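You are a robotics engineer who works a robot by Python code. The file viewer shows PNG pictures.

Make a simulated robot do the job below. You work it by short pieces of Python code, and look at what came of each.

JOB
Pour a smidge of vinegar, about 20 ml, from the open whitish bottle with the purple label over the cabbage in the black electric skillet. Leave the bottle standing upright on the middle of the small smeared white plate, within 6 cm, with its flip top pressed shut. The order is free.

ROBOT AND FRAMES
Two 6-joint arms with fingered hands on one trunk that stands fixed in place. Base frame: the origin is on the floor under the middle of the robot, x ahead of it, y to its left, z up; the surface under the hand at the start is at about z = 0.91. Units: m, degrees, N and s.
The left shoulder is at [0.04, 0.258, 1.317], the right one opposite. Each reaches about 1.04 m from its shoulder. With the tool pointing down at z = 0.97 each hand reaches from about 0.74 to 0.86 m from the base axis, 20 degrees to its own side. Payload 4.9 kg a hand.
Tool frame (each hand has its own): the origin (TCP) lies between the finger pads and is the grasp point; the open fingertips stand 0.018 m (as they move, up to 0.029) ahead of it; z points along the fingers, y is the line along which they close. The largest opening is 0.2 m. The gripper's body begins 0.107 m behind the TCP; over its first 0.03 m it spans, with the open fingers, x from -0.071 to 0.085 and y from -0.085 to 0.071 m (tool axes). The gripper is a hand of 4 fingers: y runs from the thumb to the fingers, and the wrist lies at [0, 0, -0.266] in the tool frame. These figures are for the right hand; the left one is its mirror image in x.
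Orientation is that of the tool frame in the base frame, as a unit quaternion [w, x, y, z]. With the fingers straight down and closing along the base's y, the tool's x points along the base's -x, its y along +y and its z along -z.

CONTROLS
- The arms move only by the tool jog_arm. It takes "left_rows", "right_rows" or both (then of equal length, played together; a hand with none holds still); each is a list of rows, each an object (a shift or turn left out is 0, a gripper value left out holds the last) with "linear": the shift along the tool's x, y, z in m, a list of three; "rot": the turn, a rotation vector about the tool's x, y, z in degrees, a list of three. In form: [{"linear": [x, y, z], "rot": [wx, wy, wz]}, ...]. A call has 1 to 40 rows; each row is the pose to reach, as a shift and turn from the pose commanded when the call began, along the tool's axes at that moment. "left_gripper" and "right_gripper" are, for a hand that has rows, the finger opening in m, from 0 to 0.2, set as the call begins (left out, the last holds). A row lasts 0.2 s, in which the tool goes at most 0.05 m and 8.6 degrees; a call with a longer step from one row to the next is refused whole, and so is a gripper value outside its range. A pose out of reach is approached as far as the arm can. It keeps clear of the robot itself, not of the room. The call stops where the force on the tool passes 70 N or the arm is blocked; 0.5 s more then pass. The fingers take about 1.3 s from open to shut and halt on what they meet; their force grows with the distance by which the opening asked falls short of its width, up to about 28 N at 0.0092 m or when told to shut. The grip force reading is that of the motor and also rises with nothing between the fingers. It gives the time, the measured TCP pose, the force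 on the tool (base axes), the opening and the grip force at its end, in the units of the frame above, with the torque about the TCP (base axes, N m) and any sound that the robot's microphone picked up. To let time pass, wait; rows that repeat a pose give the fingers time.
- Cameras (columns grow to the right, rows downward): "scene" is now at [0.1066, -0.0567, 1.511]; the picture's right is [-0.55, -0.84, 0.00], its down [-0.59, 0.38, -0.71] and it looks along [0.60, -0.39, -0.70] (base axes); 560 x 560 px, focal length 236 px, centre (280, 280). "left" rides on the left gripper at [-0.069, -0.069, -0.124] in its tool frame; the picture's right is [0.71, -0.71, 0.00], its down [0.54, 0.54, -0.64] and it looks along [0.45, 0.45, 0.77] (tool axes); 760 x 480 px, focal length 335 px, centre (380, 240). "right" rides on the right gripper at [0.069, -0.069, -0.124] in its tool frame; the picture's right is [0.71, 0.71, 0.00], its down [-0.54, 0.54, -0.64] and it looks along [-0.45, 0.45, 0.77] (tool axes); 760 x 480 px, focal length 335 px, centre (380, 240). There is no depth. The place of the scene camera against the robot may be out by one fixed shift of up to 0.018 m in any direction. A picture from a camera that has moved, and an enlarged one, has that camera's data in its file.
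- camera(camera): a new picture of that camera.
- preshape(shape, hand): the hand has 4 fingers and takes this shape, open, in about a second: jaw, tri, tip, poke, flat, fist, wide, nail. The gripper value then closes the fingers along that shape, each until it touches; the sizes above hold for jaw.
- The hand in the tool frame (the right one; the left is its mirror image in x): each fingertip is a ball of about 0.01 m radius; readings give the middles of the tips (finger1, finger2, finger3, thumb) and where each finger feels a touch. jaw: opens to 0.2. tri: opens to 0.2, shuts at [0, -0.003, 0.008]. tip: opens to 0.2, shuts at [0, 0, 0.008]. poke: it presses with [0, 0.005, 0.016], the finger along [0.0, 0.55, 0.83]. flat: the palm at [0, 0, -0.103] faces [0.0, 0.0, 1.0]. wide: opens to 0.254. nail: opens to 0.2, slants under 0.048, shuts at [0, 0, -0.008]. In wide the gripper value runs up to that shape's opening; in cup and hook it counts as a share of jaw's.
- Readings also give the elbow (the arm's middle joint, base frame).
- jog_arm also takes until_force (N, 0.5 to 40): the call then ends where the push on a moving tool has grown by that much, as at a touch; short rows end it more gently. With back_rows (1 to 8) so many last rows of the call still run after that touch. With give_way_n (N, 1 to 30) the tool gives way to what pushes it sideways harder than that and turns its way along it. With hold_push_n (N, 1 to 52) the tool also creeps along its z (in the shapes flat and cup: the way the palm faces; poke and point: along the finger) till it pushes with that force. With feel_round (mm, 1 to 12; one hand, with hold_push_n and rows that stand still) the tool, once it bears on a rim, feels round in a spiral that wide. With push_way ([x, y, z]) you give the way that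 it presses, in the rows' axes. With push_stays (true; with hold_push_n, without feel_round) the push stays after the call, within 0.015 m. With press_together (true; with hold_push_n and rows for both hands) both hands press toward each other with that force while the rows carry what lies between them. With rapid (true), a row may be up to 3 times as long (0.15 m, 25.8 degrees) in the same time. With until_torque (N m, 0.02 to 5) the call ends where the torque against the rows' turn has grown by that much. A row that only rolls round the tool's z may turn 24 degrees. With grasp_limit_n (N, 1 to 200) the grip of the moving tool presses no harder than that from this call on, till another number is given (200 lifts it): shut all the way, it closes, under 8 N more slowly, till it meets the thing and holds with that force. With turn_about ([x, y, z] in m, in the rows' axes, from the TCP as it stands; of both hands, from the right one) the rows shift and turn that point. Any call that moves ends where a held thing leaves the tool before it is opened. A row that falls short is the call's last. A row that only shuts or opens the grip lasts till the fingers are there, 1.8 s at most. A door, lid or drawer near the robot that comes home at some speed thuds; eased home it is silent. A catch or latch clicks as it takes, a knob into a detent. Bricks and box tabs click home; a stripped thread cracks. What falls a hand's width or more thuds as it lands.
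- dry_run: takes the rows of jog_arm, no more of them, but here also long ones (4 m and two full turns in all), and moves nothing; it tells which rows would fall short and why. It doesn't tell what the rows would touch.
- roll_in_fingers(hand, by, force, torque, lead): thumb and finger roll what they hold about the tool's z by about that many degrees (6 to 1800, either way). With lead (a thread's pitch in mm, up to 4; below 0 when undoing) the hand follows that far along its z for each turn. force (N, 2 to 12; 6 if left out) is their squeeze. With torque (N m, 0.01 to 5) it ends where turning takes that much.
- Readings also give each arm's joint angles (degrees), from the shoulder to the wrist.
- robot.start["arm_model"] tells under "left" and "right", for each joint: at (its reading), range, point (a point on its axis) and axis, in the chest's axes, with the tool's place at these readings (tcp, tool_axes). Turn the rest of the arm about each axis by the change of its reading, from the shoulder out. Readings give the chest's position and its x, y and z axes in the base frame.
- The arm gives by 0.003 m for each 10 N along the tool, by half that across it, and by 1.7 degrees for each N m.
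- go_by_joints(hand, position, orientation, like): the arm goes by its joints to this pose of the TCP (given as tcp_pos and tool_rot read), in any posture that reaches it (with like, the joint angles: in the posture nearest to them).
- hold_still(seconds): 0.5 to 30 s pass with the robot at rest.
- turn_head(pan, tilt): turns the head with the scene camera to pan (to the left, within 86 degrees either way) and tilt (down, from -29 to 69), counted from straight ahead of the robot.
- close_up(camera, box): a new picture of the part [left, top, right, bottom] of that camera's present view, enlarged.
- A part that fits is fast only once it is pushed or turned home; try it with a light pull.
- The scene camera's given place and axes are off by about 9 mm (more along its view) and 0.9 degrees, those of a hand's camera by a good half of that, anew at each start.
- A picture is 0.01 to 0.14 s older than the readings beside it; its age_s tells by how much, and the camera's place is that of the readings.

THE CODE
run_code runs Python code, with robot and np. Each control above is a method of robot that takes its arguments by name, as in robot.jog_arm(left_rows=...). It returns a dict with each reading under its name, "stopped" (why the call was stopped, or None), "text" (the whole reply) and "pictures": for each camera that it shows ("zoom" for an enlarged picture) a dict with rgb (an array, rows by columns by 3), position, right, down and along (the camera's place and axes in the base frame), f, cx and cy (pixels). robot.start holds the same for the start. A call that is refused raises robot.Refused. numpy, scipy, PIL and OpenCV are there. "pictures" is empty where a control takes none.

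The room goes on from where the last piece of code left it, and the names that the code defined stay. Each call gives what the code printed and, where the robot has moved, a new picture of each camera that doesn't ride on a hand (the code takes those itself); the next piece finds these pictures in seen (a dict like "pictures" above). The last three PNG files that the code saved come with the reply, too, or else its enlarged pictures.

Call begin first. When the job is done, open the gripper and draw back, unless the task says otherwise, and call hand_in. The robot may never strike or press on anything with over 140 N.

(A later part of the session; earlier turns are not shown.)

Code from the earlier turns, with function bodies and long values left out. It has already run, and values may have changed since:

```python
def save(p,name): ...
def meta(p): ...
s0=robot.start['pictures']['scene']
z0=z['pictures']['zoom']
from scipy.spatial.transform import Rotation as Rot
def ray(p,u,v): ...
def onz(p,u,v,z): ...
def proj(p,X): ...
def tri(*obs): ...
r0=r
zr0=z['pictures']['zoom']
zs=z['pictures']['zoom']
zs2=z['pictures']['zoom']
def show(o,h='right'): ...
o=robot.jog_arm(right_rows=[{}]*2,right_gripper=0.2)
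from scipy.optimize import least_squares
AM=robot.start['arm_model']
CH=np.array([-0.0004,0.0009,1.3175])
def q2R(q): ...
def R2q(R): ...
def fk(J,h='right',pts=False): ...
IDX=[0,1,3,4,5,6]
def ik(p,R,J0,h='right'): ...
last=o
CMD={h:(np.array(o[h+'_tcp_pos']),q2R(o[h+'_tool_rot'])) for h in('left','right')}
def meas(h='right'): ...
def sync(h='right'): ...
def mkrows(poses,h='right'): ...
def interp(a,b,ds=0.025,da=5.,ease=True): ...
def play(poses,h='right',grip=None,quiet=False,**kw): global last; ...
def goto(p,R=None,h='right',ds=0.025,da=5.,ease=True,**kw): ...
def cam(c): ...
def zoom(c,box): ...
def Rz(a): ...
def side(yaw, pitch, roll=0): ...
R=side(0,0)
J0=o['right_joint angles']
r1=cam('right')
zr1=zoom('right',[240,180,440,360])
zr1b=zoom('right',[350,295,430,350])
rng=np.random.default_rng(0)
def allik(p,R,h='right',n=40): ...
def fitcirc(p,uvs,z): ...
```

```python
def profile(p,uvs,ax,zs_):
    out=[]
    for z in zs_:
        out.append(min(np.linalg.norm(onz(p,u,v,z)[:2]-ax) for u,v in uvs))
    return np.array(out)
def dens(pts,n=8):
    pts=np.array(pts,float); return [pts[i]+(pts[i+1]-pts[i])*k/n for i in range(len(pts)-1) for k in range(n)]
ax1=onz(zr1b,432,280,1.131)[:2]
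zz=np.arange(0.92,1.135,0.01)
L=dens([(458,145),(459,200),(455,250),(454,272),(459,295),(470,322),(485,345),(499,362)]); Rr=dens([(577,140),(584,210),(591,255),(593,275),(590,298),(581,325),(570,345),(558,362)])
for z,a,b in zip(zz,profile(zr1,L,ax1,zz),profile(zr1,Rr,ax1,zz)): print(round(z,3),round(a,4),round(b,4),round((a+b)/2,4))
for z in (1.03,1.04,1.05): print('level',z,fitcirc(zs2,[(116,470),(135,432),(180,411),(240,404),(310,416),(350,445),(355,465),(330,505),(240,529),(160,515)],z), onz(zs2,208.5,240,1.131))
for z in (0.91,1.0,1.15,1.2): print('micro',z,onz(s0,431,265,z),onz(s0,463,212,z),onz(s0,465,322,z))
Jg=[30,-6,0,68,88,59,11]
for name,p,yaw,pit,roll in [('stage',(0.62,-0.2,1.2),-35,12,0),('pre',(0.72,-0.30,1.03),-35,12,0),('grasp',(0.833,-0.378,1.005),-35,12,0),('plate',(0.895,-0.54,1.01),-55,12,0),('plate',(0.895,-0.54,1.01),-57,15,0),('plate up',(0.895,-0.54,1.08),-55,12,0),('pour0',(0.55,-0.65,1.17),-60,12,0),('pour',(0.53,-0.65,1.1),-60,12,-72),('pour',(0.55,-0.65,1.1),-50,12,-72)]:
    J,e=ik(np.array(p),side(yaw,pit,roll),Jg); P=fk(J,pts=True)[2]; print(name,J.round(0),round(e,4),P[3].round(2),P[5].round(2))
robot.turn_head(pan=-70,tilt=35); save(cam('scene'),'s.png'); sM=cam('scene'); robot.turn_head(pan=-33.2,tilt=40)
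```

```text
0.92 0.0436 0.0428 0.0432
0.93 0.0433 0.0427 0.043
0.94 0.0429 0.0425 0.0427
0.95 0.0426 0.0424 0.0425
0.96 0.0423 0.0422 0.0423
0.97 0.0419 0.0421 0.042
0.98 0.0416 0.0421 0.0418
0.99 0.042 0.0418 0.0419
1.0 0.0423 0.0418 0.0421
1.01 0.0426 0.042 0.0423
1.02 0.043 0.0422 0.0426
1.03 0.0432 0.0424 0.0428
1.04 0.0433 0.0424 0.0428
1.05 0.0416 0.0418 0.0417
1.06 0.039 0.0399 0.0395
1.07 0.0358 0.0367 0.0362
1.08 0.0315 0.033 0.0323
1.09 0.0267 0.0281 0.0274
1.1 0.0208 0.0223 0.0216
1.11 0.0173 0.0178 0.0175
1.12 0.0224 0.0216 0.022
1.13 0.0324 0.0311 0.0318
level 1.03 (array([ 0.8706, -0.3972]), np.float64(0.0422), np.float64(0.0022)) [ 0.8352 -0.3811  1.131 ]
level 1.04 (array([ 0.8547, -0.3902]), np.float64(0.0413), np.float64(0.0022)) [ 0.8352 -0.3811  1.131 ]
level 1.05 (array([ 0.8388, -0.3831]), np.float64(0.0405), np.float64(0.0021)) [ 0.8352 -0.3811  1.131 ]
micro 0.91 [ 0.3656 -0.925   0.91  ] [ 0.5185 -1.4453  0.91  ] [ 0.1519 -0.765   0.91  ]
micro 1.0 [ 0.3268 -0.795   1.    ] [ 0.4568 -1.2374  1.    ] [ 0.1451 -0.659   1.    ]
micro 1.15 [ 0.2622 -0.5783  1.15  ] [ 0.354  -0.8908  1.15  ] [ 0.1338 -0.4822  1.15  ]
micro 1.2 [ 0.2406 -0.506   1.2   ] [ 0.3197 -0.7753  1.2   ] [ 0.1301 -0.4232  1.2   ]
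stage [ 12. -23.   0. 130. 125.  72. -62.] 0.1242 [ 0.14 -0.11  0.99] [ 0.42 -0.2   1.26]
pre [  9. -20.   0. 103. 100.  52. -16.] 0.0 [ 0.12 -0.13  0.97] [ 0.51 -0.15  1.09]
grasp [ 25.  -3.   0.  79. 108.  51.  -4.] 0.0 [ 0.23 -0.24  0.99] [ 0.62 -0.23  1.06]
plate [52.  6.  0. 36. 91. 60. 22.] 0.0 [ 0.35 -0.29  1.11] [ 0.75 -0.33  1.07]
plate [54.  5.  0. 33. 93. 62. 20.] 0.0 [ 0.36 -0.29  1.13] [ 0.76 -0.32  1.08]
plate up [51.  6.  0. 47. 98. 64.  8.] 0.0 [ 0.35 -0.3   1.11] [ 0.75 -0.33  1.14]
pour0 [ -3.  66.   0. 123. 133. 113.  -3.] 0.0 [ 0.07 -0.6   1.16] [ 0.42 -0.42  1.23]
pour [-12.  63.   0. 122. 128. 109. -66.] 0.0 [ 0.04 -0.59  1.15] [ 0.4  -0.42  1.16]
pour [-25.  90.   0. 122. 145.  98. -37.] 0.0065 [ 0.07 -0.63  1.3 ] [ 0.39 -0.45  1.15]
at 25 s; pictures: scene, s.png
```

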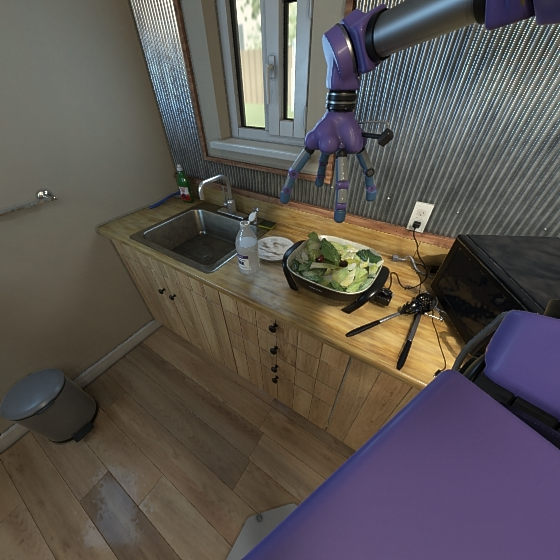

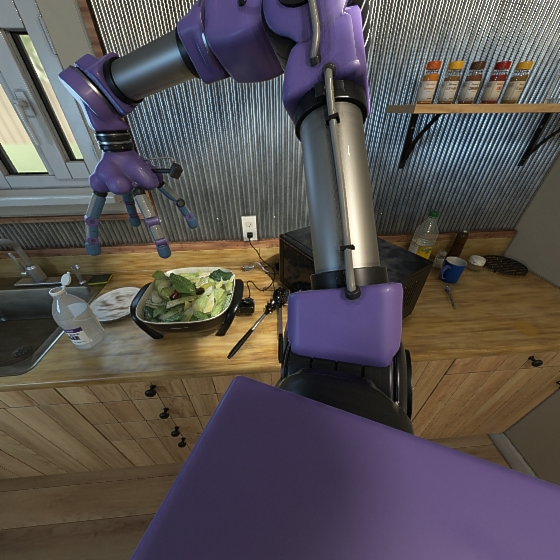

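```python
Jc=np.array(last['right_joint angles'])
Jt,e=ik(np.array([0.70,-0.36,1.30]),side(-25,25),Jg); print(Jt.round(1),e)
for s in np.linspace(0,1,11):
    p,R,P=fk(Jc+(Jt-Jc)*s,pts=True); print(round(s,1),p.round(2),R[:,2].round(2),P[3].round(2),P[5].round(2))
print(tri((s0,463,212),(sM,280,235)), [onz(sM,*uv,1.15).round(3) for uv in [(280,235),(432,261),(305,228)]], [onz(sM,*uv,.91).round(3) for uv in [(280,280),(290,300),(410,315)]])
print(robot.dry_run(right_rows=mkrows([(np.array([0.5,-0.48,1.30]),CMD['right'][1])]))['text'])
```

```text
[ 40.3   0.3   0.  118.3 118.2 117.3 -75.4] 8.945143003382583e-13
0.0 [ 0.54 -0.49  1.3 ] [ 0.  0. -1.] [ 0.14 -0.46  1.61] [ 0.54 -0.49  1.56]
0.1 [ 0.51 -0.41  1.31] [ 0.04  0.55 -0.83] [ 0.1  -0.53  1.56] [ 0.5  -0.55  1.53]
0.2 [ 0.49 -0.35  1.37] [ 0.05  0.92 -0.38] [ 0.08 -0.59  1.49] [ 0.48 -0.59  1.47]
0.3 [ 0.46 -0.34  1.47] [-0.02  0.98  0.19] [ 0.07 -0.62  1.4 ] [ 0.47 -0.6   1.42]
0.4 [ 0.43 -0.4   1.55] [-0.16  0.71  0.69] [ 0.07 -0.63  1.31] [ 0.47 -0.59  1.37]
0.5 [ 0.4  -0.51  1.58] [-0.29  0.2   0.94] [ 0.1  -0.61  1.22] [ 0.48 -0.56  1.33]
0.6 [ 0.4  -0.61  1.54] [-0.33 -0.38  0.87] [ 0.13 -0.58  1.15] [ 0.49 -0.51  1.31]
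0.7 [ 0.45 -0.67  1.45] [-0.19 -0.82  0.53] [ 0.18 -0.52  1.09] [ 0.5  -0.45  1.31]
0.8 [ 0.54 -0.64  1.36] [ 0.12 -0.99  0.09] [ 0.23 -0.44  1.05] [ 0.51 -0.38  1.33]
0.9 [ 0.64 -0.54  1.29] [ 0.5  -0.82 -0.27] [ 0.27 -0.35  1.04] [ 0.5  -0.32  1.37]
1.0 [ 0.7  -0.36  1.3 ] [ 0.82 -0.38 -0.42] [ 0.31 -0.26  1.05] [ 0.48 -0.26  1.41]
(array([ 0.3841, -0.9942,  1.1041]), [0.0012, 0.0012]) [array([ 0.348, -0.896,  1.15 ]), array([-0.17 , -0.877,  1.15 ]), array([ 0.275, -0.995,  1.15 ])] [array([ 0.362, -0.935,  0.91 ]), array([ 0.275, -0.816,  0.91 ]), array([-0.177, -0.888,  0.91 ])]
every row is in reach
right fingertips at the last pose, as now bent (base frame): [[0.404, -0.427, 1.292], [0.553, -0.384, 1.293], [0.596, -0.534, 1.292], [0.446, -0.576, 1.29]]
at 25 s; pictures: scene
```

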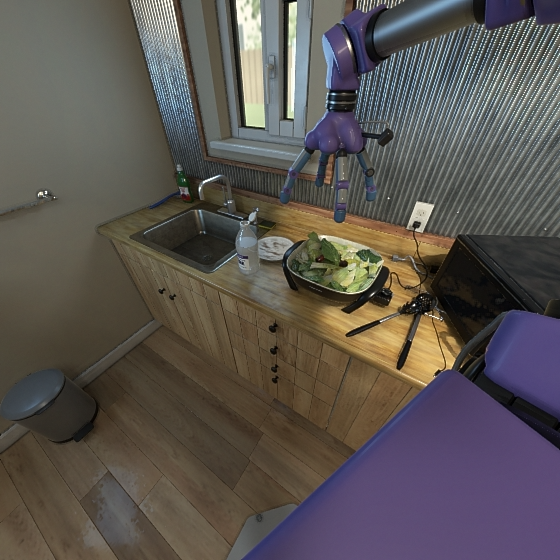

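```python
W=[Jc,np.array([0,135,0,100,-50,25,70.]),np.array([15,70,0,110,30,20,0.]),np.array([25,10,0,112,100,25,-30.]),np.array([25,-2,0,112,112,85,-45.])]
for a,b in zip(W[:-1],W[1:]):
    for s in np.linspace(0,1,5):
        p,R,P=fk(a+(b-a)*s,pts=True); print(round(s,2),p.round(2),R[:,2].round(2),P[3].round(2),P[5].round(2),(R@np.array([.707,-.707,0])).round(2))
    print()
```

```text
0.0 [ 0.54 -0.49  1.3 ] [ 0.  0. -1.] [ 0.14 -0.46  1.61] [ 0.54 -0.49  1.56] [-0.96 -0.27 -0.  ]
0.25 [ 0.58 -0.49  1.31] [ 0.25 -0.   -0.97] [ 0.12 -0.48  1.61] [ 0.52 -0.49  1.56] [-0.84 -0.49 -0.22]
0.5 [ 0.63 -0.49  1.33] [ 0.49  0.02 -0.87] [ 0.1  -0.49  1.6 ] [ 0.5  -0.5   1.56] [-0.65 -0.66 -0.38]
0.75 [ 0.67 -0.48  1.37] [ 0.71  0.07 -0.7 ] [ 0.09 -0.51  1.59] [ 0.49 -0.5   1.56] [-0.4  -0.78 -0.47]
1.0 [ 0.7  -0.46  1.43] [ 0.87  0.12 -0.48] [ 0.07 -0.52  1.58] [ 0.47 -0.5   1.56] [-0.15 -0.86 -0.48]

0.0 [ 0.7  -0.46  1.43] [ 0.87  0.12 -0.48] [ 0.07 -0.52  1.58] [ 0.47 -0.5   1.56] [-0.15 -0.86 -0.48]
0.25 [ 0.69 -0.44  1.41] [ 0.87  0.38 -0.32] [ 0.06 -0.58  1.5 ] [ 0.46 -0.54  1.5 ] [ 0.01 -0.65 -0.76]
0.5 [ 0.68 -0.41  1.43] [ 0.84  0.55 -0.04] [ 0.06 -0.62  1.4 ] [ 0.45 -0.55  1.44] [ 0.18 -0.35 -0.92]
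0.75 [ 0.66 -0.39  1.46] [0.77 0.57 0.28] [ 0.08 -0.63  1.3 ] [ 0.46 -0.54  1.38] [ 0.33  0.01 -0.94]
1.0 [ 0.65 -0.39  1.48] [0.7  0.46 0.55] [ 0.1  -0.61  1.2 ] [ 0.47 -0.51  1.34] [ 0.43  0.34 -0.83]

0.0 [ 0.65 -0.39  1.48] [0.7  0.46 0.55] [ 0.1  -0.61  1.2 ] [ 0.47 -0.51  1.34] [ 0.43  0.34 -0.83]
0.25 [ 0.65 -0.4   1.49] [0.63 0.27 0.72] [ 0.14 -0.56  1.12] [ 0.48 -0.47  1.3 ] [ 0.37  0.71 -0.59]
0.5 [ 0.66 -0.41  1.48] [0.61 0.04 0.79] [ 0.17 -0.5   1.06] [ 0.5  -0.43  1.27] [ 0.24  0.94 -0.23]
0.75 [ 0.68 -0.41  1.46] [ 0.62 -0.17  0.76] [ 0.2  -0.41  1.02] [ 0.51 -0.37  1.26] [0.06 0.98 0.17]
1.0 [ 0.7  -0.38  1.44] [ 0.69 -0.3   0.66] [ 0.22 -0.32  1.  ] [ 0.52 -0.3   1.27] [-0.14  0.84  0.53]

0.0 [ 0.7  -0.38  1.44] [ 0.69 -0.3   0.66] [ 0.22 -0.32  1.  ] [ 0.52 -0.3   1.27] [-0.14  0.84  0.53]
0.25 [ 0.71 -0.42  1.4 ] [ 0.7  -0.5   0.51] [ 0.23 -0.3   1.  ] [ 0.52 -0.29  1.26] [-0.08  0.65  0.75]
0.5 [ 0.71 -0.44  1.34] [ 0.72 -0.64  0.28] [ 0.23 -0.28  0.99] [ 0.52 -0.28  1.26] [0.   0.41 0.91]
0.75 [ 0.72 -0.44  1.27] [ 0.73 -0.68  0.02] [ 0.23 -0.26  0.99] [ 0.52 -0.26  1.26] [0.11 0.14 0.98]
1.0 [ 0.72 -0.42  1.19] [ 0.73 -0.63 -0.26] [ 0.23 -0.24  0.99] [ 0.52 -0.25  1.26] [ 0.23 -0.13  0.96]
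at 25 s; pictures: none, as the robot has not moved
```

```python
def gj(J,h='right'):
    global last
    p,R=fk(J,h)
    last=robot.go_by_joints(hand=h,position=p.tolist(),orientation=R2q(R),like=[float(j) for j in J]); show(last,h); sync(h)
    return np.abs(np.array(last[h+'_joint angles'])-J).max()
for J in [W[1],W[2],W[3],np.array([25,4,0,112,106,55,-38.])]:
    d=gj(J)
    if d>8 or last['stopped']: print('differs',last['text']); break
```

```text
t 27.7 stopped None pos [0.701, -0.4624, 1.427] rot [0.51, -0.148, 0.847, -0.018] F [0.0, -0.4, 0.6] T [0.01, -0.02, 0.01] w 0.2 gf 0.1 J [0.1, 135.1, 0.0, 100.1, -50.2, 25.1, 70.0]
Traceback (most recent call last):
  File "code10", line 8, in <module>
    d=gj(J)
  File "code10", line 5, in gj
    last=robot.go_by_joints(hand=h,position=p.tolist(),orientation=R2q(R),like=[float(j) for j in J]); show(last,h); sync(h)
Refused: it found no way there; nothing moved
at 28 s; pictures: scene
```

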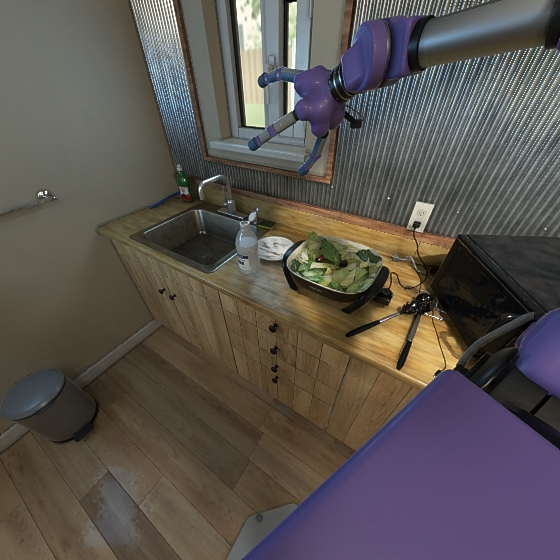

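```python
a=np.array(last['right_joint angles'])
for b in [W[3],np.array([25,20,0,112,80,40,-20.]),np.array([25,4,0,112,106,55,-38.])]:
    S=[fk(a+(b-a)*s,pts=True) for s in np.linspace(0,1,9)]
    print([x[0].round(2).tolist() for x in S])
for J in [W[3],np.array([25,20,0,112,80,40,-20.]),np.array([25,4,0,112,106,55,-38.])]:
    try:
        print(gj(J)); break
    except robot.Refused as e: print('refused',e)
```

```text
[[0.7, -0.46, 1.43], [0.69, -0.44, 1.41], [0.68, -0.42, 1.42], [0.67, -0.41, 1.44], [0.66, -0.41, 1.46], [0.66, -0.42, 1.47], [0.67, -0.43, 1.47], [0.68, -0.42, 1.45], [0.7, -0.38, 1.44]]
[[0.7, -0.46, 1.43], [0.68, -0.44, 1.41], [0.67, -0.41, 1.41], [0.65, -0.39, 1.44], [0.64, -0.38, 1.47], [0.62, -0.4, 1.5], [0.62, -0.43, 1.52], [0.62, -0.45, 1.5], [0.65, -0.46, 1.48]]
[[0.7, -0.46, 1.43], [0.68, -0.43, 1.4], [0.66, -0.4, 1.41], [0.64, -0.38, 1.45], [0.62, -0.4, 1.49], [0.61, -0.45, 1.5], [0.62, -0.5, 1.47], [0.66, -0.51, 1.4], [0.71, -0.44, 1.34]]
refused it found no way there; nothing moved
refused it found no way there; nothing moved
refused it found no way there; nothing moved
at 28 s; pictures: scene
```

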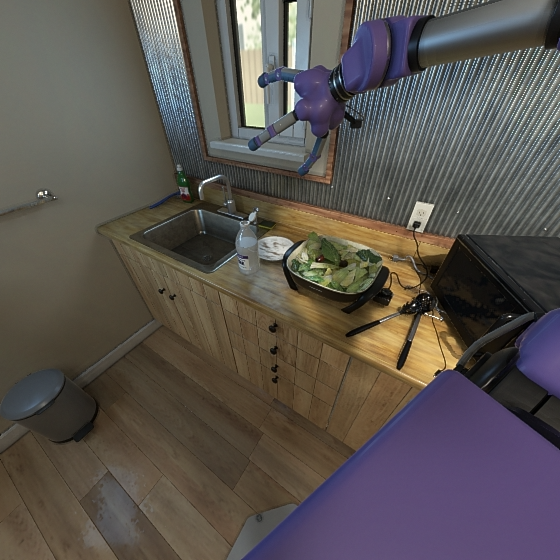

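```python
for p,R in [fk(W[3]),(np.array([0.70,-0.32,1.28]),side(-20,12)),(np.array([0.72,-0.30,1.03]),side(-35,12)),(np.array([0.833,-0.378,1.005]),side(-35,12)),(np.array([0.895,-0.54,1.01]),side(-55,12))]:
    print(p, robot.dry_run(right_rows=mkrows([(p,R)]))['text']); print()
```

```text
[ 0.7029 -0.3823  1.441 ] right hand would fall short: row 1 (row 1: joint 2 at its end (1 is at the shoulder); short by 0.072 m and 153.0 degrees; another posture of the arm reaches the last pose)
right fingertips at the last pose, as now bent (base frame): [[0.642, -0.356, 1.53], [0.664, -0.486, 1.447], [0.775, -0.415, 1.365], [0.754, -0.285, 1.449]]

[ 0.7  -0.32  1.28] right hand would fall short: row 1 (row 1: joint 2 at its end (1 is at the shoulder); short by 0.147 m and 82.0 degrees; another posture of the arm reaches the last pose)
right fingertips at the last pose, as now bent (base frame): [[0.696, -0.402, 1.356], [0.665, -0.39, 1.203], [0.719, -0.244, 1.204], [0.75, -0.256, 1.356]]

[ 0.72 -0.3   1.03] right hand would fall short: row 1 (row 1: joint 2 at its end (1 is at the shoulder); short by 0.322 m and 85.0 degrees; no clear posture reaches the last pose from here; it does with the tool turned by [-9.0, -20.0, 21.0] degrees about the base axes)
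right fingertips at the last pose, as now bent (base frame): [[0.695, -0.377, 1.106], [0.668, -0.358, 0.954], [0.758, -0.231, 0.954], [0.785, -0.25, 1.106]]

[ 0.833 -0.378  1.005] right hand would fall short: row 1 (row 1: joint 2 at its end (1 is at the shoulder); short by 0.341 m and 86.0 degrees; another posture of the arm reaches the last pose)
right fingertips at the last pose, as now bent (base frame): [[0.808, -0.455, 1.08], [0.781, -0.436, 0.928], [0.871, -0.309, 0.929], [0.898, -0.329, 1.08]]

[ 0.895 -0.54   1.01 ] right hand would fall short: row 1 (row 1: joint 2 at its end (1 is at the shoulder); short by 0.357 m and 85.0 degrees; another posture of the arm reaches the last pose)
right fingertips at the last pose, as now bent (base frame): [[0.844, -0.604, 1.085], [0.825, -0.577, 0.933], [0.953, -0.488, 0.933], [0.972, -0.516, 1.085]]
at 28 s; pictures: scene
```

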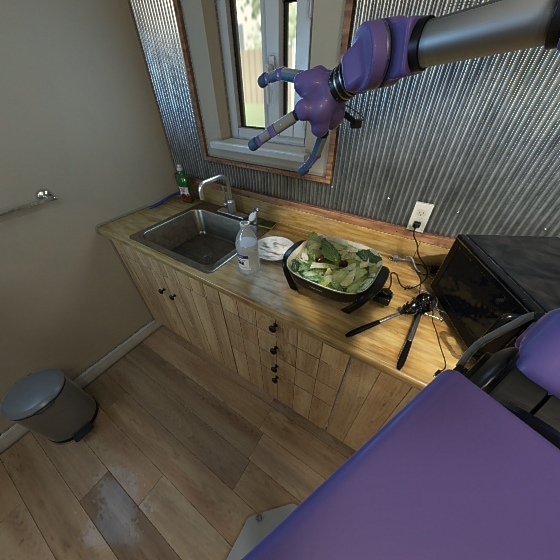

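```python
a=np.array(last['right_joint angles'])
C=[[40,60,0,95,-50,25,70],[40,40,0,95,-50,25,70],[40,20,0,95,-50,25,70],[45,20,0,80,0,25,70],[55,20,0,80,90,30,0],[30,60,0,100,10,25,70]]
for b in C:
    b=np.array(b,float)
    S=[fk(a+(b-a)*s,pts=True) for s in np.linspace(0,1,6)]
    print(b,[x[0].round(2).tolist() for x in S],S[-1][1][:,2].round(2))
done=False
for b in C:
    b=np.array(b,float)
    if min(fk(a+(b-a)*s)[0][2] for s in np.linspace(0,1,11))<1.28: print('skip',b); continue
    try:
        print(b,gj(b)); break
    except robot.Refused as e: print('refused',b,e)
```

```text
[ 40.  60.   0.  95. -50.  25.  70.] [[0.7, -0.46, 1.43], [0.69, -0.49, 1.47], [0.68, -0.51, 1.5], [0.68, -0.51, 1.53], [0.68, -0.5, 1.56], [0.68, -0.47, 1.6]] [0.72 0.43 0.54]
[ 40.  40.   0.  95. -50.  25.  70.] [[0.7, -0.46, 1.43], [0.69, -0.5, 1.45], [0.69, -0.51, 1.47], [0.7, -0.49, 1.48], [0.71, -0.45, 1.51], [0.72, -0.38, 1.55]] [0.63 0.42 0.66]
[ 40.  20.   0.  95. -50.  25.  70.] [[0.7, -0.46, 1.43], [0.69, -0.5, 1.44], [0.7, -0.5, 1.43], [0.72, -0.46, 1.44], [0.74, -0.39, 1.47], [0.74, -0.29, 1.53]] [0.54 0.36 0.76]
[45. 20.  0. 80.  0. 25. 70.] [[0.7, -0.46, 1.43], [0.69, -0.52, 1.47], [0.7, -0.55, 1.48], [0.72, -0.55, 1.49], [0.75, -0.51, 1.49], [0.8, -0.41, 1.52]] [0.55 0.03 0.83]
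[55. 20.  0. 80. 90. 30.  0.] [[0.7, -0.46, 1.43], [0.68, -0.49, 1.51], [0.65, -0.54, 1.59], [0.65, -0.6, 1.62], [0.69, -0.63, 1.61], [0.79, -0.55, 1.59]] [ 0.55 -0.48  0.69]
[ 30.  60.   0. 100.  10.  25.  70.] [[0.7, -0.46, 1.43], [0.69, -0.47, 1.45], [0.68, -0.46, 1.47], [0.67, -0.45, 1.51], [0.66, -0.45, 1.54], [0.65, -0.45, 1.58]] [0.57 0.39 0.73]
refused [ 40.  60.   0.  95. -50.  25.  70.] it found no way there; nothing moved
refused [ 40.  40.   0.  95. -50.  25.  70.] it found no way there; nothing moved
refused [ 40.  20.   0.  95. -50.  25.  70.] it found no way there; nothing moved
refused [45. 20.  0. 80.  0. 25. 70.] it found no way there; nothing moved
refused [55. 20.  0. 80. 90. 30.  0.] it found no way there; nothing moved
refused [ 30.  60.   0. 100.  10.  25.  70.] it found no way there; nothing moved
at 28 s; pictures: scene
```

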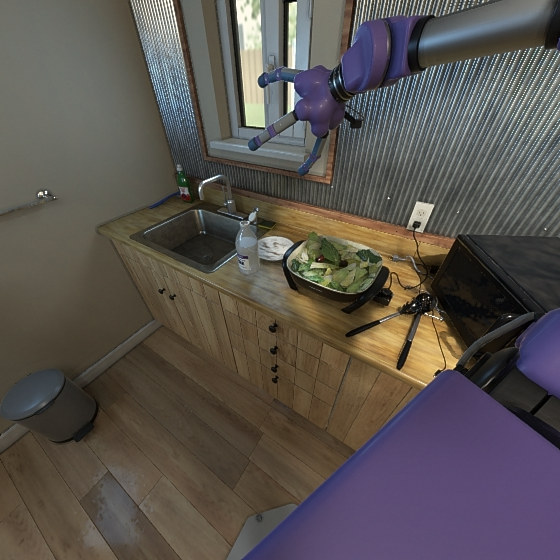

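```python
for b in [[10,120,0,100,-50,25,70],[18,102,0,100,-50,25,70],[25,78,0,100,-50,25,70],[30,60,0,100,-50,25,70]]:
    b=np.array(b,float); print(fk(b)[0])
    try:
        print(b,gj(b))
    except robot.Refused as e: print('refused',b,e); break
```

```text
[ 0.6815 -0.4848  1.4849]
t 29.2 stopped None pos [0.6809, -0.4847, 1.4853] rot [0.597, -0.087, 0.793, 0.084] F [-0.1, -0.4, -0.4] T [-0.01, 0.03, 0.0] w 0.2 gf 0.0 J [10.1, 120.2, 0.0, 100.2, -50.9, 25.0, 70.8]
[ 10. 120.   0. 100. -50.  25.  70.] 0.8999999999999986
[ 0.6745 -0.4901  1.5032]
refused [ 18. 102.   0. 100. -50.  25.  70.] it found no way there; nothing moved
at 29 s; pictures: scene
```

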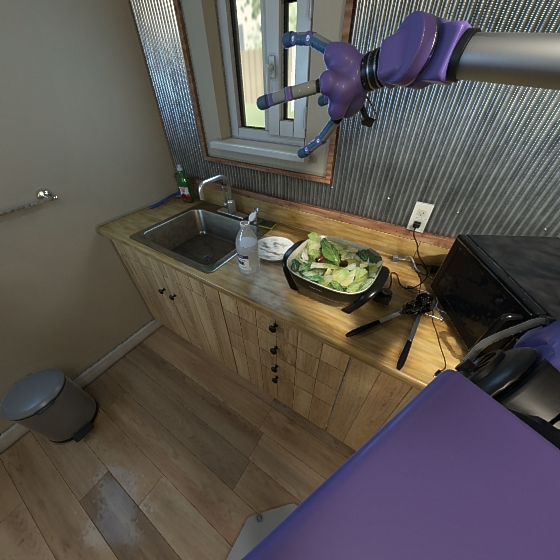

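```python
print(last['text'])
robot.turn_head(pan=-85,tilt=10); sE=cam('scene'); save(sE,'s.png'); robot.turn_head(pan=-85,tilt=45); sE2=cam('scene'); save(sE2,'s2.png'); robot.turn_head(pan=-33.2,tilt=40)
save(cam('left'),'l.png')
```

```text
t: 29.2
left_tcp_pos: [0.328, 0.3629, 1.2839]
left_tool_rot: [0.0, 0.0, 1.0, 0.0]
left_wrist_force: [-0.8, -0.5, -0.3]
left_wrist_torque: [-0.05, 0.0, -0.02]
left_gripper_width: 0.1998
left_gripper_force: 0.0
left_shape: jaw
left_fingertips: [[-0.1099, -0.0008, 0.0082], [-0.0003, 0.11, 0.0079], [0.1101, -0.0005, 0.0076], [-0.001, -0.1101, 0.0084]]
left_joint angles: [24.0, 132.0, 0.0, 130.1, -75.0, 102.8, -93.3]
left_elbow: [-0.0295, 0.5347, 1.5566]
right_tcp_pos: [0.6809, -0.4847, 1.4853]
right_tool_rot: [0.597, -0.087, 0.793, 0.084]
right_wrist_force: [-0.1, -0.4, -0.4]
right_wrist_torque: [-0.01, 0.03, 0.0]
right_gripper_width: 0.2
right_gripper_force: 0.0
right_shape: jaw
right_fingertips: [[0.1093, 0.0001, 0.0077], [-0.0004, 0.1109, 0.008], [-0.1102, 0.0, 0.008], [0.0004, -0.1099, 0.0084]]
right_joint angles: [10.1, 120.2, 0.0, 100.2, -50.9, 25.0, 70.8]
right_elbow: [0.0372, -0.5799, 1.5066]
chest position: [-0.0005, 0.0011, 1.3175]
chest axes: [[1.0, 0.0001, 0.0], [-0.0001, 1.0, -0.0001], [0.0, 0.0001, 1.0]]
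head pan, tilt: [-33.2, 40.0]
at 34 s; pictures: scene, s.png, s2.png, l.png
```

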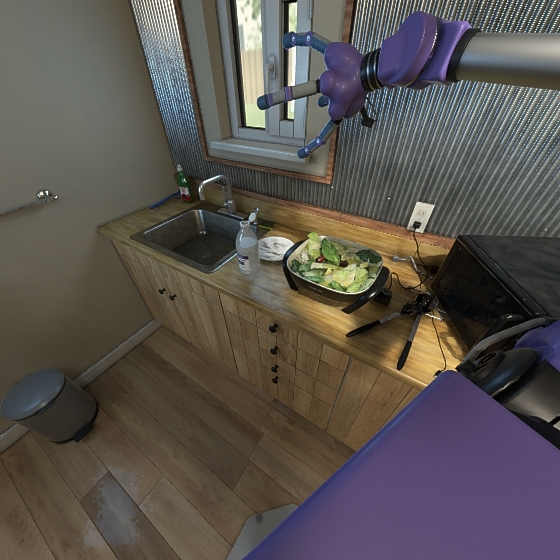

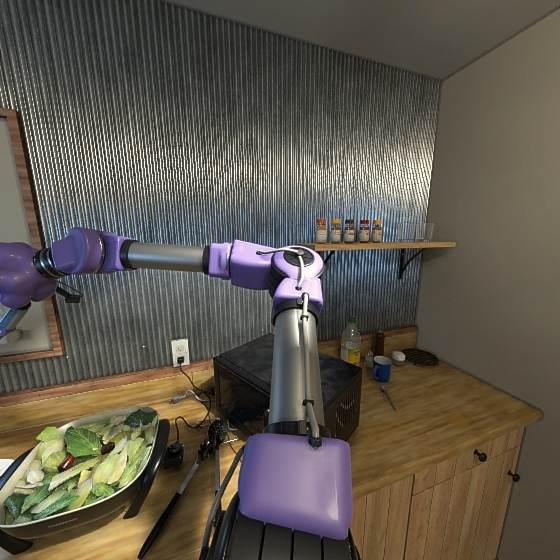

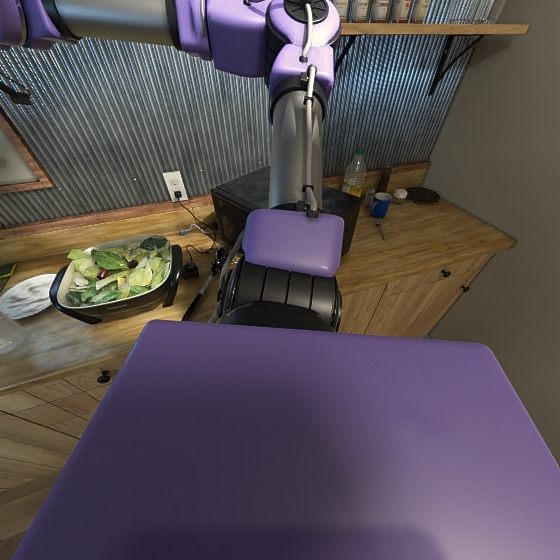

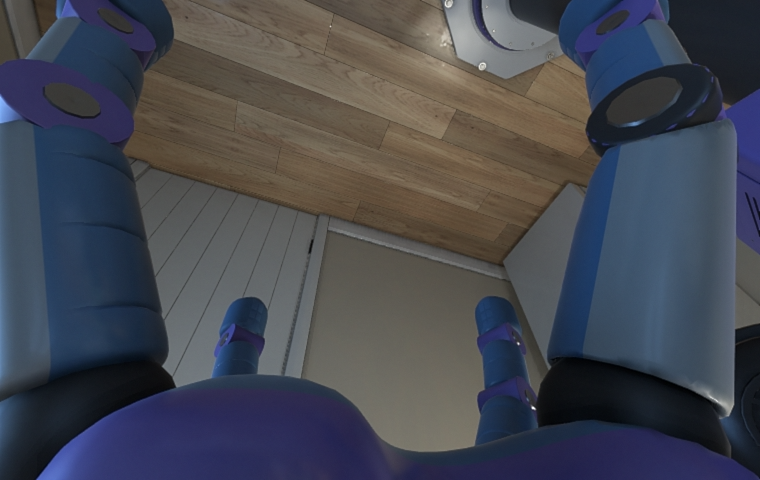

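```python
def gjp(p,R,h='right',like=None):
    global last
    kw={} if like is None else {'like':[float(x) for x in like]}
    last=robot.go_by_joints(hand=h,position=[float(x) for x in p],orientation=R2q(R),**kw); show(last,h); sync(h)
for p,R in [((0.74,-0.33,1.35),side(-15,0)),((0.74,-0.33,1.35),side(-15,0,90)),((0.74,-0.33,1.35),side(-15,0,-90)),((0.74,-0.33,1.35),side(-15,0,180)),((0.70,-0.30,1.33),side(-5,-20))]:
    print([J.round(0).tolist() for J in allik(p,R,n=20)])
    try:
        gjp(p,R); break
    except robot.Refused as e: print('refused',e)
```

```text
[[32.0, 1.0, 0.0, 120.0, 143.0, 74.0, -57.0], [32.0, 1.0, 0.0, 120.0, 4.0, -74.0, 164.0]]
refused it found no way there; nothing moved
[[32.0, 1.0, 0.0, 120.0, 4.0, -74.0, -106.0], [32.0, 1.0, 0.0, 120.0, 143.0, 74.0, 33.0]]
refused it found no way there; nothing moved
[[32.0, 1.0, 0.0, 120.0, 4.0, -74.0, 74.0], [32.0, 1.0, 0.0, 120.0, 143.0, 74.0, -147.0]]
refused it found no way there; nothing moved
[[32.0, 1.0, 0.0, 120.0, 143.0, 74.0, 123.0], [32.0, 1.0, 0.0, 120.0, 4.0, -74.0, -16.0]]
refused it found no way there; nothing moved
[[14.0, 7.0, 0.0, 124.0, 160.0, 34.0, -39.0], [14.0, 7.0, 0.0, 124.0, -2.0, -34.0, 158.0]]
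refused it found no way there; nothing moved
at 34 s; pictures: scene
```

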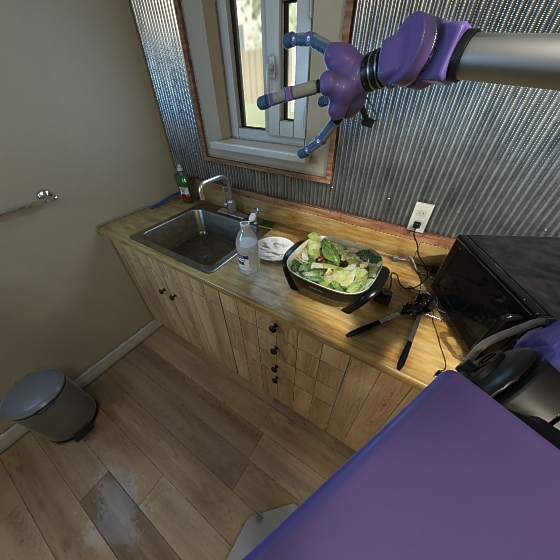

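```python
for b in [[10,112,0,100,-50,40,70],[10,105,0,100,-50,40,70],[10,98,0,100,-50,40,70],[10,80,0,100,-50,40,70],[15,70,0,100,-50,40,70]]:
    b=np.array(b,float); print(fk(b)[0])
    try:
        print(b,gj(b))
    except robot.Refused as e: print('refused',b,e)
```

```text
[ 0.6595 -0.4641  1.4066]
t 35.0 stopped None pos [0.6603, -0.4629, 1.407] rot [0.5, -0.041, 0.84, 0.209] F [0.4, 0.4, -0.8] T [0.0, 0.03, -0.01] w 0.2 gf 0.0 J [10.0, 112.2, 0.0, 100.2, -50.0, 39.9, 70.3]
[ 10. 112.   0. 100. -50.  40.  70.] 0.29999999999999716
[ 0.6638 -0.4601  1.3819]
t 36.1 stopped None pos [0.665, -0.4607, 1.3814] rot [0.497, -0.02, 0.826, 0.265] F [0.3, 1.0, 0.8] T [0.0, 0.04, 0.01] w 0.2 gf 0.1 J [9.9, 105.4, 0.0, 100.1, -49.8, 39.9, 70.1]
[ 10. 105.   0. 100. -50.  40.  70.] 0.4000000000000057
[ 0.6681 -0.4531  1.3579]
t 37.2 stopped None pos [0.6683, -0.4541, 1.358] rot [0.495, 0.0, 0.808, 0.319] F [-0.6, -0.1, -0.5] T [-0.02, 0.03, 0.01] w 0.2 gf 0.0 J [9.6, 98.8, 0.0, 100.0, -48.9, 39.6, 69.6]
[ 10.  98.   0. 100. -50.  40.  70.] 1.1000000000000014
[ 0.678  -0.4221  1.3016]
t 39.2 stopped None pos [0.6777, -0.4219, 1.3008] rot [0.481, 0.056, 0.748, 0.455] F [-0.4, -0.1, 0.3] T [0.0, -0.02, 0.0] w 0.2 gf 0.0 J [-5.0, 99.5, 0.0, 100.1, -2.8, 33.6, 38.2]
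[ 10.  80.   0. 100. -50.  40.  70.] 47.2
[ 0.6839 -0.3976  1.3315]
t 40.9 stopped None pos [0.6849, -0.3978, 1.3308] rot [0.497, 0.064, 0.686, 0.527] F [0.8, -0.4, 0.1] T [0.0, -0.04, -0.03] w 0.2 gf 0.1 J [-14.7, 109.8, 0.0, 100.2, 36.5, 43.3, 5.7]
[ 15.  70.   0. 100. -50.  40.  70.] 86.5
at 41 s; pictures: scene
```

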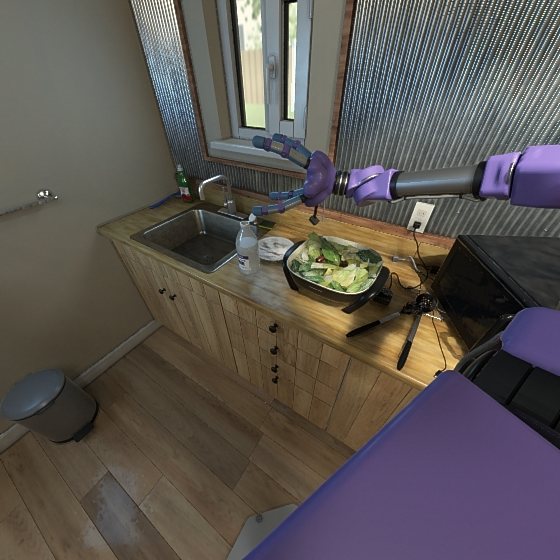

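```python
a=np.array(last['right_joint angles'])
def pathinfo(a,b,h='right'):
    S=[fk(a+(b-a)*s,h,pts=True) for s in np.linspace(0,1,21)]; P=np.array([x[0] for x in S])
    d=P[-1]-P[0]; t=np.clip((P-P[0])@d/(d@d),0,1); dev=np.linalg.norm(P-(P[0]+t[:,None]*d),axis=1).max()
    return dict(end=P[-1].round(2).tolist(),dev=round(dev,3),sink=round(min(P[0,2],P[-1,2])-P[:,2].min(),3),zmin=round(P[:,2].min(),3),zdir=S[-1][1][:,2].round(2).tolist())
for b in [[25,25,0,100,60,43,6],[30,25,0,100,100,45,-20],[35,20,0,100,110,60,-30],[20,28,0,105,36,43,6],[45,25,0,90,110,60,-30]]:
    b=np.array(b,float); inf=pathinfo(a,b); print(b,inf)
    if inf['zmin']<1.27: continue
    try:
        print(gj(b)); break
    except robot.Refused as e: print('refused',e)
```

```text
[ 25.  25.   0. 100.  60.  43.   6.] {'end': [0.68, -0.5, 1.44], 'dev': np.float64(0.037), 'sink': np.float64(0.0), 'zmin': np.float64(1.331), 'zdir': [0.45, -0.38, 0.81]}
refused it found no way there; nothing moved
[ 30.  25.   0. 100. 100.  45. -20.] {'end': [0.73, -0.55, 1.41], 'dev': np.float64(0.083), 'sink': np.float64(0.0), 'zmin': np.float64(1.331), 'zdir': [0.62, -0.57, 0.54]}
refused it found no way there; nothing moved
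[ 35.  20.   0. 100. 110.  60. -30.] {'end': [0.74, -0.56, 1.39], 'dev': np.float64(0.14), 'sink': np.float64(0.0), 'zmin': np.float64(1.331), 'zdir': [0.63, -0.71, 0.31]}
refused it found no way there; nothing moved
[ 20.  28.   0. 105.  36.  43.   6.] {'end': [0.63, -0.43, 1.46], 'dev': np.float64(0.041), 'sink': np.float64(0.0), 'zmin': np.float64(1.331), 'zdir': [0.37, -0.11, 0.92]}
refused it found no way there; nothing moved
[ 45.  25.   0.  90. 110.  60. -30.] {'end': [0.75, -0.63, 1.45], 'dev': np.float64(0.143), 'sink': np.float64(0.0), 'zmin': np.float64(1.331), 'zdir': [0.55, -0.77, 0.34]}
refused it found no way there; nothing moved
at 41 s; pictures: scene
```

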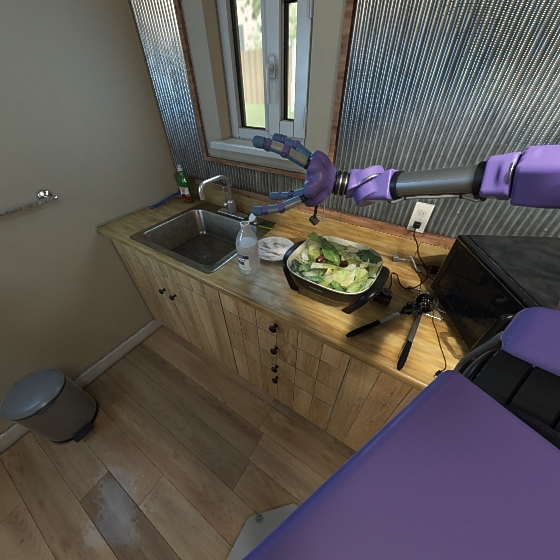

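```python
import time
sN=seen['scene']
print('corner L',tri((s0,463,212),(sM,280,235),(sE,213,358),(sE2,210,190)))
print('corner R',tri((sM,432,261),(sE,362,367),(sE2,363,198)), onz(sE,362,367,1.11),onz(sE,358,440,.91), onz(sE2,348,256,.91))
print('front top edge',onz(sN,457,236,1.11),onz(sN,540,312,1.11),onz(sE,213,358,1.11),onz(sE,272,392,1.11),'right top edge',onz(sE,322,392,1.11))
def jpath(Ws,step=3.,h='right'):
    out=[]
    for a,b in zip(Ws[:-1],Ws[1:]):
        a=np.array(a,float);b=np.array(b,float); n=int(np.ceil(np.abs(b-a).max()/step))
        out+=[a+(b-a)*k/n for k in range(1,n+1)]
    return out
a=np.array(last['right_joint angles'])
for Ws in ([a,[30,100,0,100,36,60,6],[28,80,0,100,45,60,0],[35,50,0,100,75,60,-15],[30,20,0,100,105,60,-30]],):
    Js=jpath(Ws,4.5); print(len(Js))
    for J in Js[::3]: 
        p,R,P=fk(J,pts=True); print(J.round(0),p.round(2),P[3].round(2))
    print(robot.dry_run(right_rows=mkrows([fk(J) for J in Js]))['text'])
```

```text
corner L (array([ 0.3689, -0.9493,  1.1227]), [0.0032, 0.0023, 0.0029, 0.0021])
corner R (array([-0.1996, -0.9582,  1.1087]), [0.0049, 0.0026, 0.0027]) [-0.2004 -0.9526  1.11  ] [-0.17   -0.8335  0.91  ] [-0.1769 -0.863   0.91  ]
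front top edge [ 0.3835 -0.9715  1.11  ] [ 0.0929 -0.7694  1.11  ] [ 0.3746 -0.9683  1.11  ] [ 0.1145 -0.7796  1.11  ] right top edge [-0.0403 -0.7934  1.11  ]
29
[-10. 109.   0. 100.  36.  45.   6.] [ 0.68 -0.4   1.38] [ 0.09 -0.61  1.43]
[  3. 106.   0. 100.  36.  50.   6.] [ 0.63 -0.4   1.53] [ 0.07 -0.62  1.42]
[ 17. 103.   0. 100.  36.  55.   6.] [ 0.55 -0.4   1.67] [ 0.05 -0.62  1.41]
[ 30. 100.   0. 100.  36.  60.   6.] [ 0.44 -0.41  1.77] [ 0.04 -0.62  1.39]
[ 29.  88.   0. 100.  41.  60.   2.] [ 0.46 -0.46  1.74] [ 0.07 -0.63  1.32]
[ 29.  76.   0. 100.  49.  60.  -2.] [ 0.48 -0.52  1.71] [ 0.11 -0.62  1.25]
[ 32.  63.   0. 100.  62.  60.  -9.] [ 0.51 -0.59  1.68] [ 0.16 -0.59  1.19]
[ 35.  50.   0. 100.  75.  60. -15.] [ 0.55 -0.63  1.62] [ 0.2  -0.54  1.14]
[ 33.  37.   0. 100.  88.  60. -21.] [ 0.63 -0.63  1.51] [ 0.23 -0.48  1.09]
[ 31.  24.   0. 100. 101.  60. -28.] [ 0.71 -0.59  1.38] [ 0.24 -0.41  1.04]
every row is in reach
right fingertips at the last pose, as now bent (base frame): [[0.685, -0.575, 1.44], [0.669, -0.647, 1.303], [0.791, -0.567, 1.247], [0.807, -0.496, 1.384]]
at 41 s; pictures: scene
```

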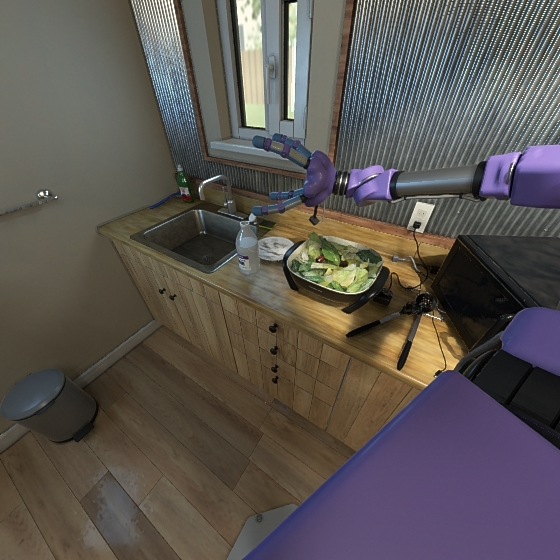

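```python
robot.turn_head(pan=-45,tilt=-20); save(cam('scene'),'s.png'); robot.turn_head(pan=-33.2,tilt=40)
```

```text
at 44 s; pictures: scene, s.png
```

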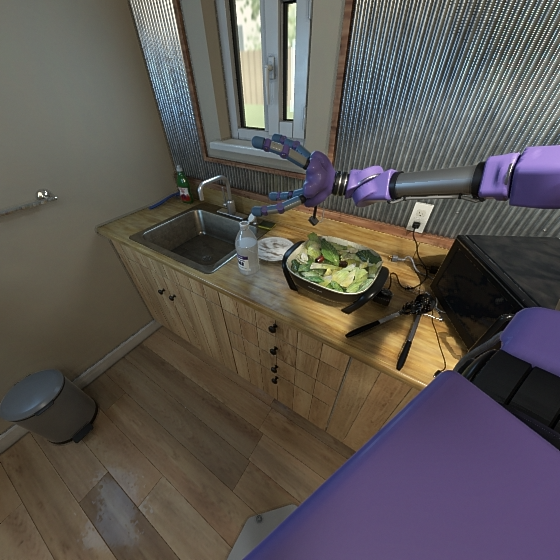

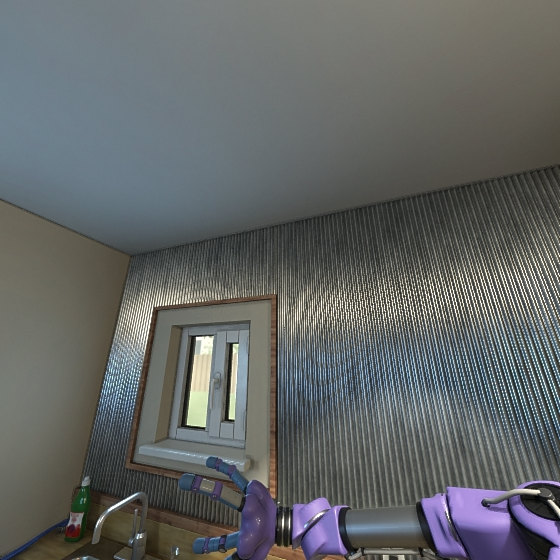

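```python
def curJ(h='right'): return np.array(last[h+'_joint angles'])
def jgo(Ws,step=2.5,h='right'):
    Js=jpath([curJ(h)]+Ws,step)
    return play([fk(J,h) for J in Js],h)
jgo([[28,103,0,100,36,60,6]])
jgo([[26,80,0,100,45,60,0],[29,68,0,100,57,60,-6]],step=2.)
print(last['text'])
```

```text
t 48.4 stopped None pos [0.4492, -0.3966, 1.7639] rot [0.636, -0.176, 0.371, 0.653] F [-0.4, 0.3, 0.1] T [0.07, 0.02, -0.03] w 0.2 gf 0.0 J [27.6, 103.9, 0.0, 99.9, 36.6, 61.0, 5.1]
t 52.3 stopped None pos [0.5033, -0.5617, 1.6818] rot [0.568, 0.034, 0.042, 0.821] F [-0.3, 0.7, -0.7] T [0.0, 0.0, 0.01] w 0.2 gf 0.1 J [28.9, 68.5, 0.0, 100.2, 57.2, 60.2, -6.3]
t: 52.3
left_tcp_pos: [0.3279, 0.3628, 1.2839]
left_tool_rot: [0.0, 0.0, 1.0, 0.0]
left_wrist_force: [0.6, -0.3, 0.2]
left_wrist_torque: [-0.01, 0.02, 0.0]
left_gripper_width: 0.1998
left_gripper_force: 0.1
left_shape: jaw
left_fingertips: [[-0.1099, -0.0008, 0.0082], [-0.0003, 0.11, 0.0079], [0.1101, -0.0005, 0.0076], [-0.001, -0.1101, 0.0084]]
left_joint angles: [24.0, 132.0, 0.0, 130.1, -75.0, 102.8, -93.3]
left_elbow: [-0.0329, 0.534, 1.5579]
right_tcp_pos: [0.5033, -0.5617, 1.6818]
right_tool_rot: [0.568, 0.034, 0.042, 0.821]
right_wrist_force: [-0.3, 0.7, -0.7]
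right_wrist_torque: [0.0, 0.0, 0.01]
right_gripper_width: 0.2
right_gripper_force: 0.1
right_shape: jaw
right_fingertips: [[0.1093, 0.0001, 0.0077], [-0.0004, 0.1109, 0.008], [-0.1102, 0.0, 0.008], [0.0004, -0.1099, 0.0084]]
right_joint angles: [28.9, 68.5, 0.0, 100.2, 57.2, 60.2, -6.3]
right_elbow: [0.1352, -0.6029, 1.2127]
right joints allow a turn about the tool's z of: [170.0, -160.0]
chest position: [-0.0006, 0.0009, 1.3175]
chest axes: [[1.0, -0.0001, 0.0001], [0.0001, 1.0, 0.0], [-0.0001, 0.0, 1.0]]
head pan, tilt: [-33.3, 39.9]
at 52 s; pictures: scene
```

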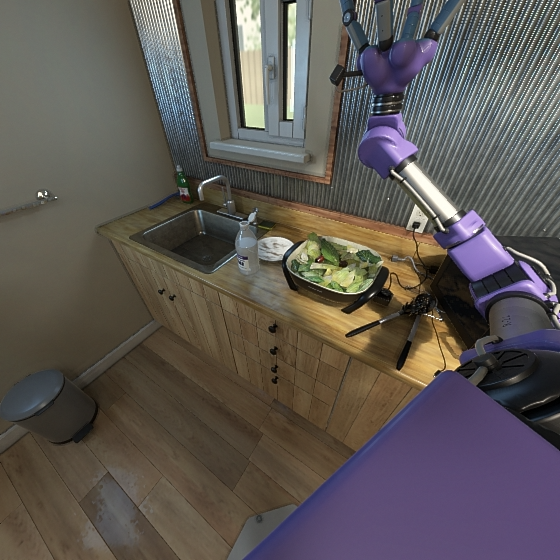

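```python
Jv,e=ik(np.array([0.76,-0.47,1.31]),side(-50,10),[30,10,0,100,110,80,-30]); print(Jv.round(1),e)
print(pathinfo(np.array([30,20,0,100,105,60,-30.]),Jv))
jgo([[35,50,0,100,75,60,-15],[30,20,0,100,105,60,-30],Jv])
r2=cam('right'); save(r2,'r.png'); print(meta(r2))
```

```text
[ 42.8   2.    0.   98.4 104.2  89.5 -41.4] 6.44179977207288e-10
{'end': [0.76, -0.47, 1.31], 'dev': np.float64(0.007), 'sink': np.float64(0.0), 'zmin': np.float64(1.31), 'zdir': [0.63, -0.75, -0.17]}
t 59.2 stopped None pos [0.7589, -0.47, 1.3118] rot [0.029, 0.518, -0.563, 0.644] F [-0.5, 0.5, 0.2] T [-0.01, 0.0, 0.02] w 0.2 gf 0.1 J [42.8, 1.8, 0.0, 98.8, 104.0, 89.4, -41.8]
{'position': [0.6916, -0.3889, 1.4298], 'right': [-0.7651, -0.6438, 0.0021], 'down': [-0.4926, 0.5833, -0.6457], 'along': [0.4146, -0.4951, -0.7635], 'f': 335.3, 'cx': 380.0, 'cy': 240.0, 'age_s': 0.049, 'rgb': (480, 760, 3)}
at 59 s; pictures: scene, r.png
```

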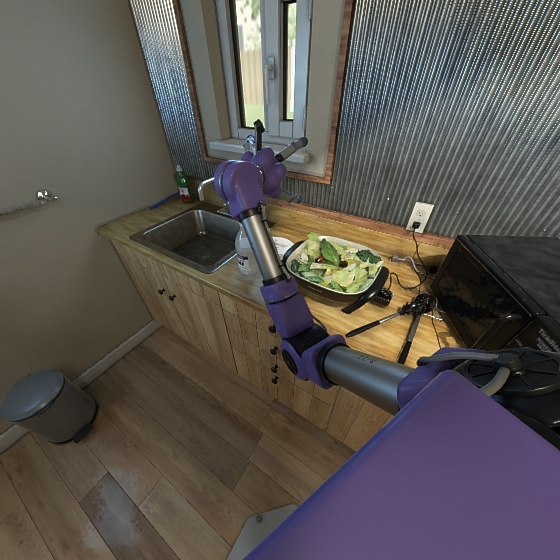

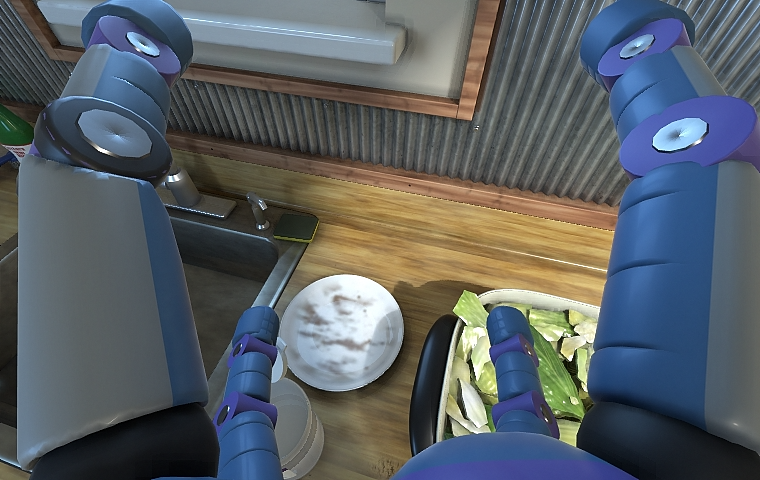

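```python
zr2=zoom('right',[260,250,500,470]); save(zr2,'zr.png')
p,R=np.array([0.80,-0.44,1.28]),side(-35,32)
J,e=ik(p,R,curJ()); print(J.round(0),e)
goto(p,R)
r3=cam('right'); save(r3,'r.png'); print(meta(r3))
```

```text
[ 53.   8.   0.  91. 123. 111. -61.] 2.5921007640403343e-13
t 61.2 stopped None pos [0.7997, -0.44, 1.282] rot [-0.043, 0.668, -0.562, 0.485] F [0.8, -0.2, -0.5] T [-0.02, 0.0, -0.01] w 0.2 gf 0.0 J [52.7, 7.6, 0.0, 91.4, 122.3, 111.0, -61.1]
{'position': [0.7551, -0.4082, 1.4311], 'right': [-0.5758, -0.8176, -0.0015], 'down': [-0.7764, 0.5474, -0.3122], 'along': [0.2561, -0.1786, -0.95], 'f': 335.3, 'cx': 380.0, 'cy': 240.0, 'age_s': 0.044, 'rgb': (480, 760, 3)}
at 61 s; pictures: scene, zr.png, r.png
```

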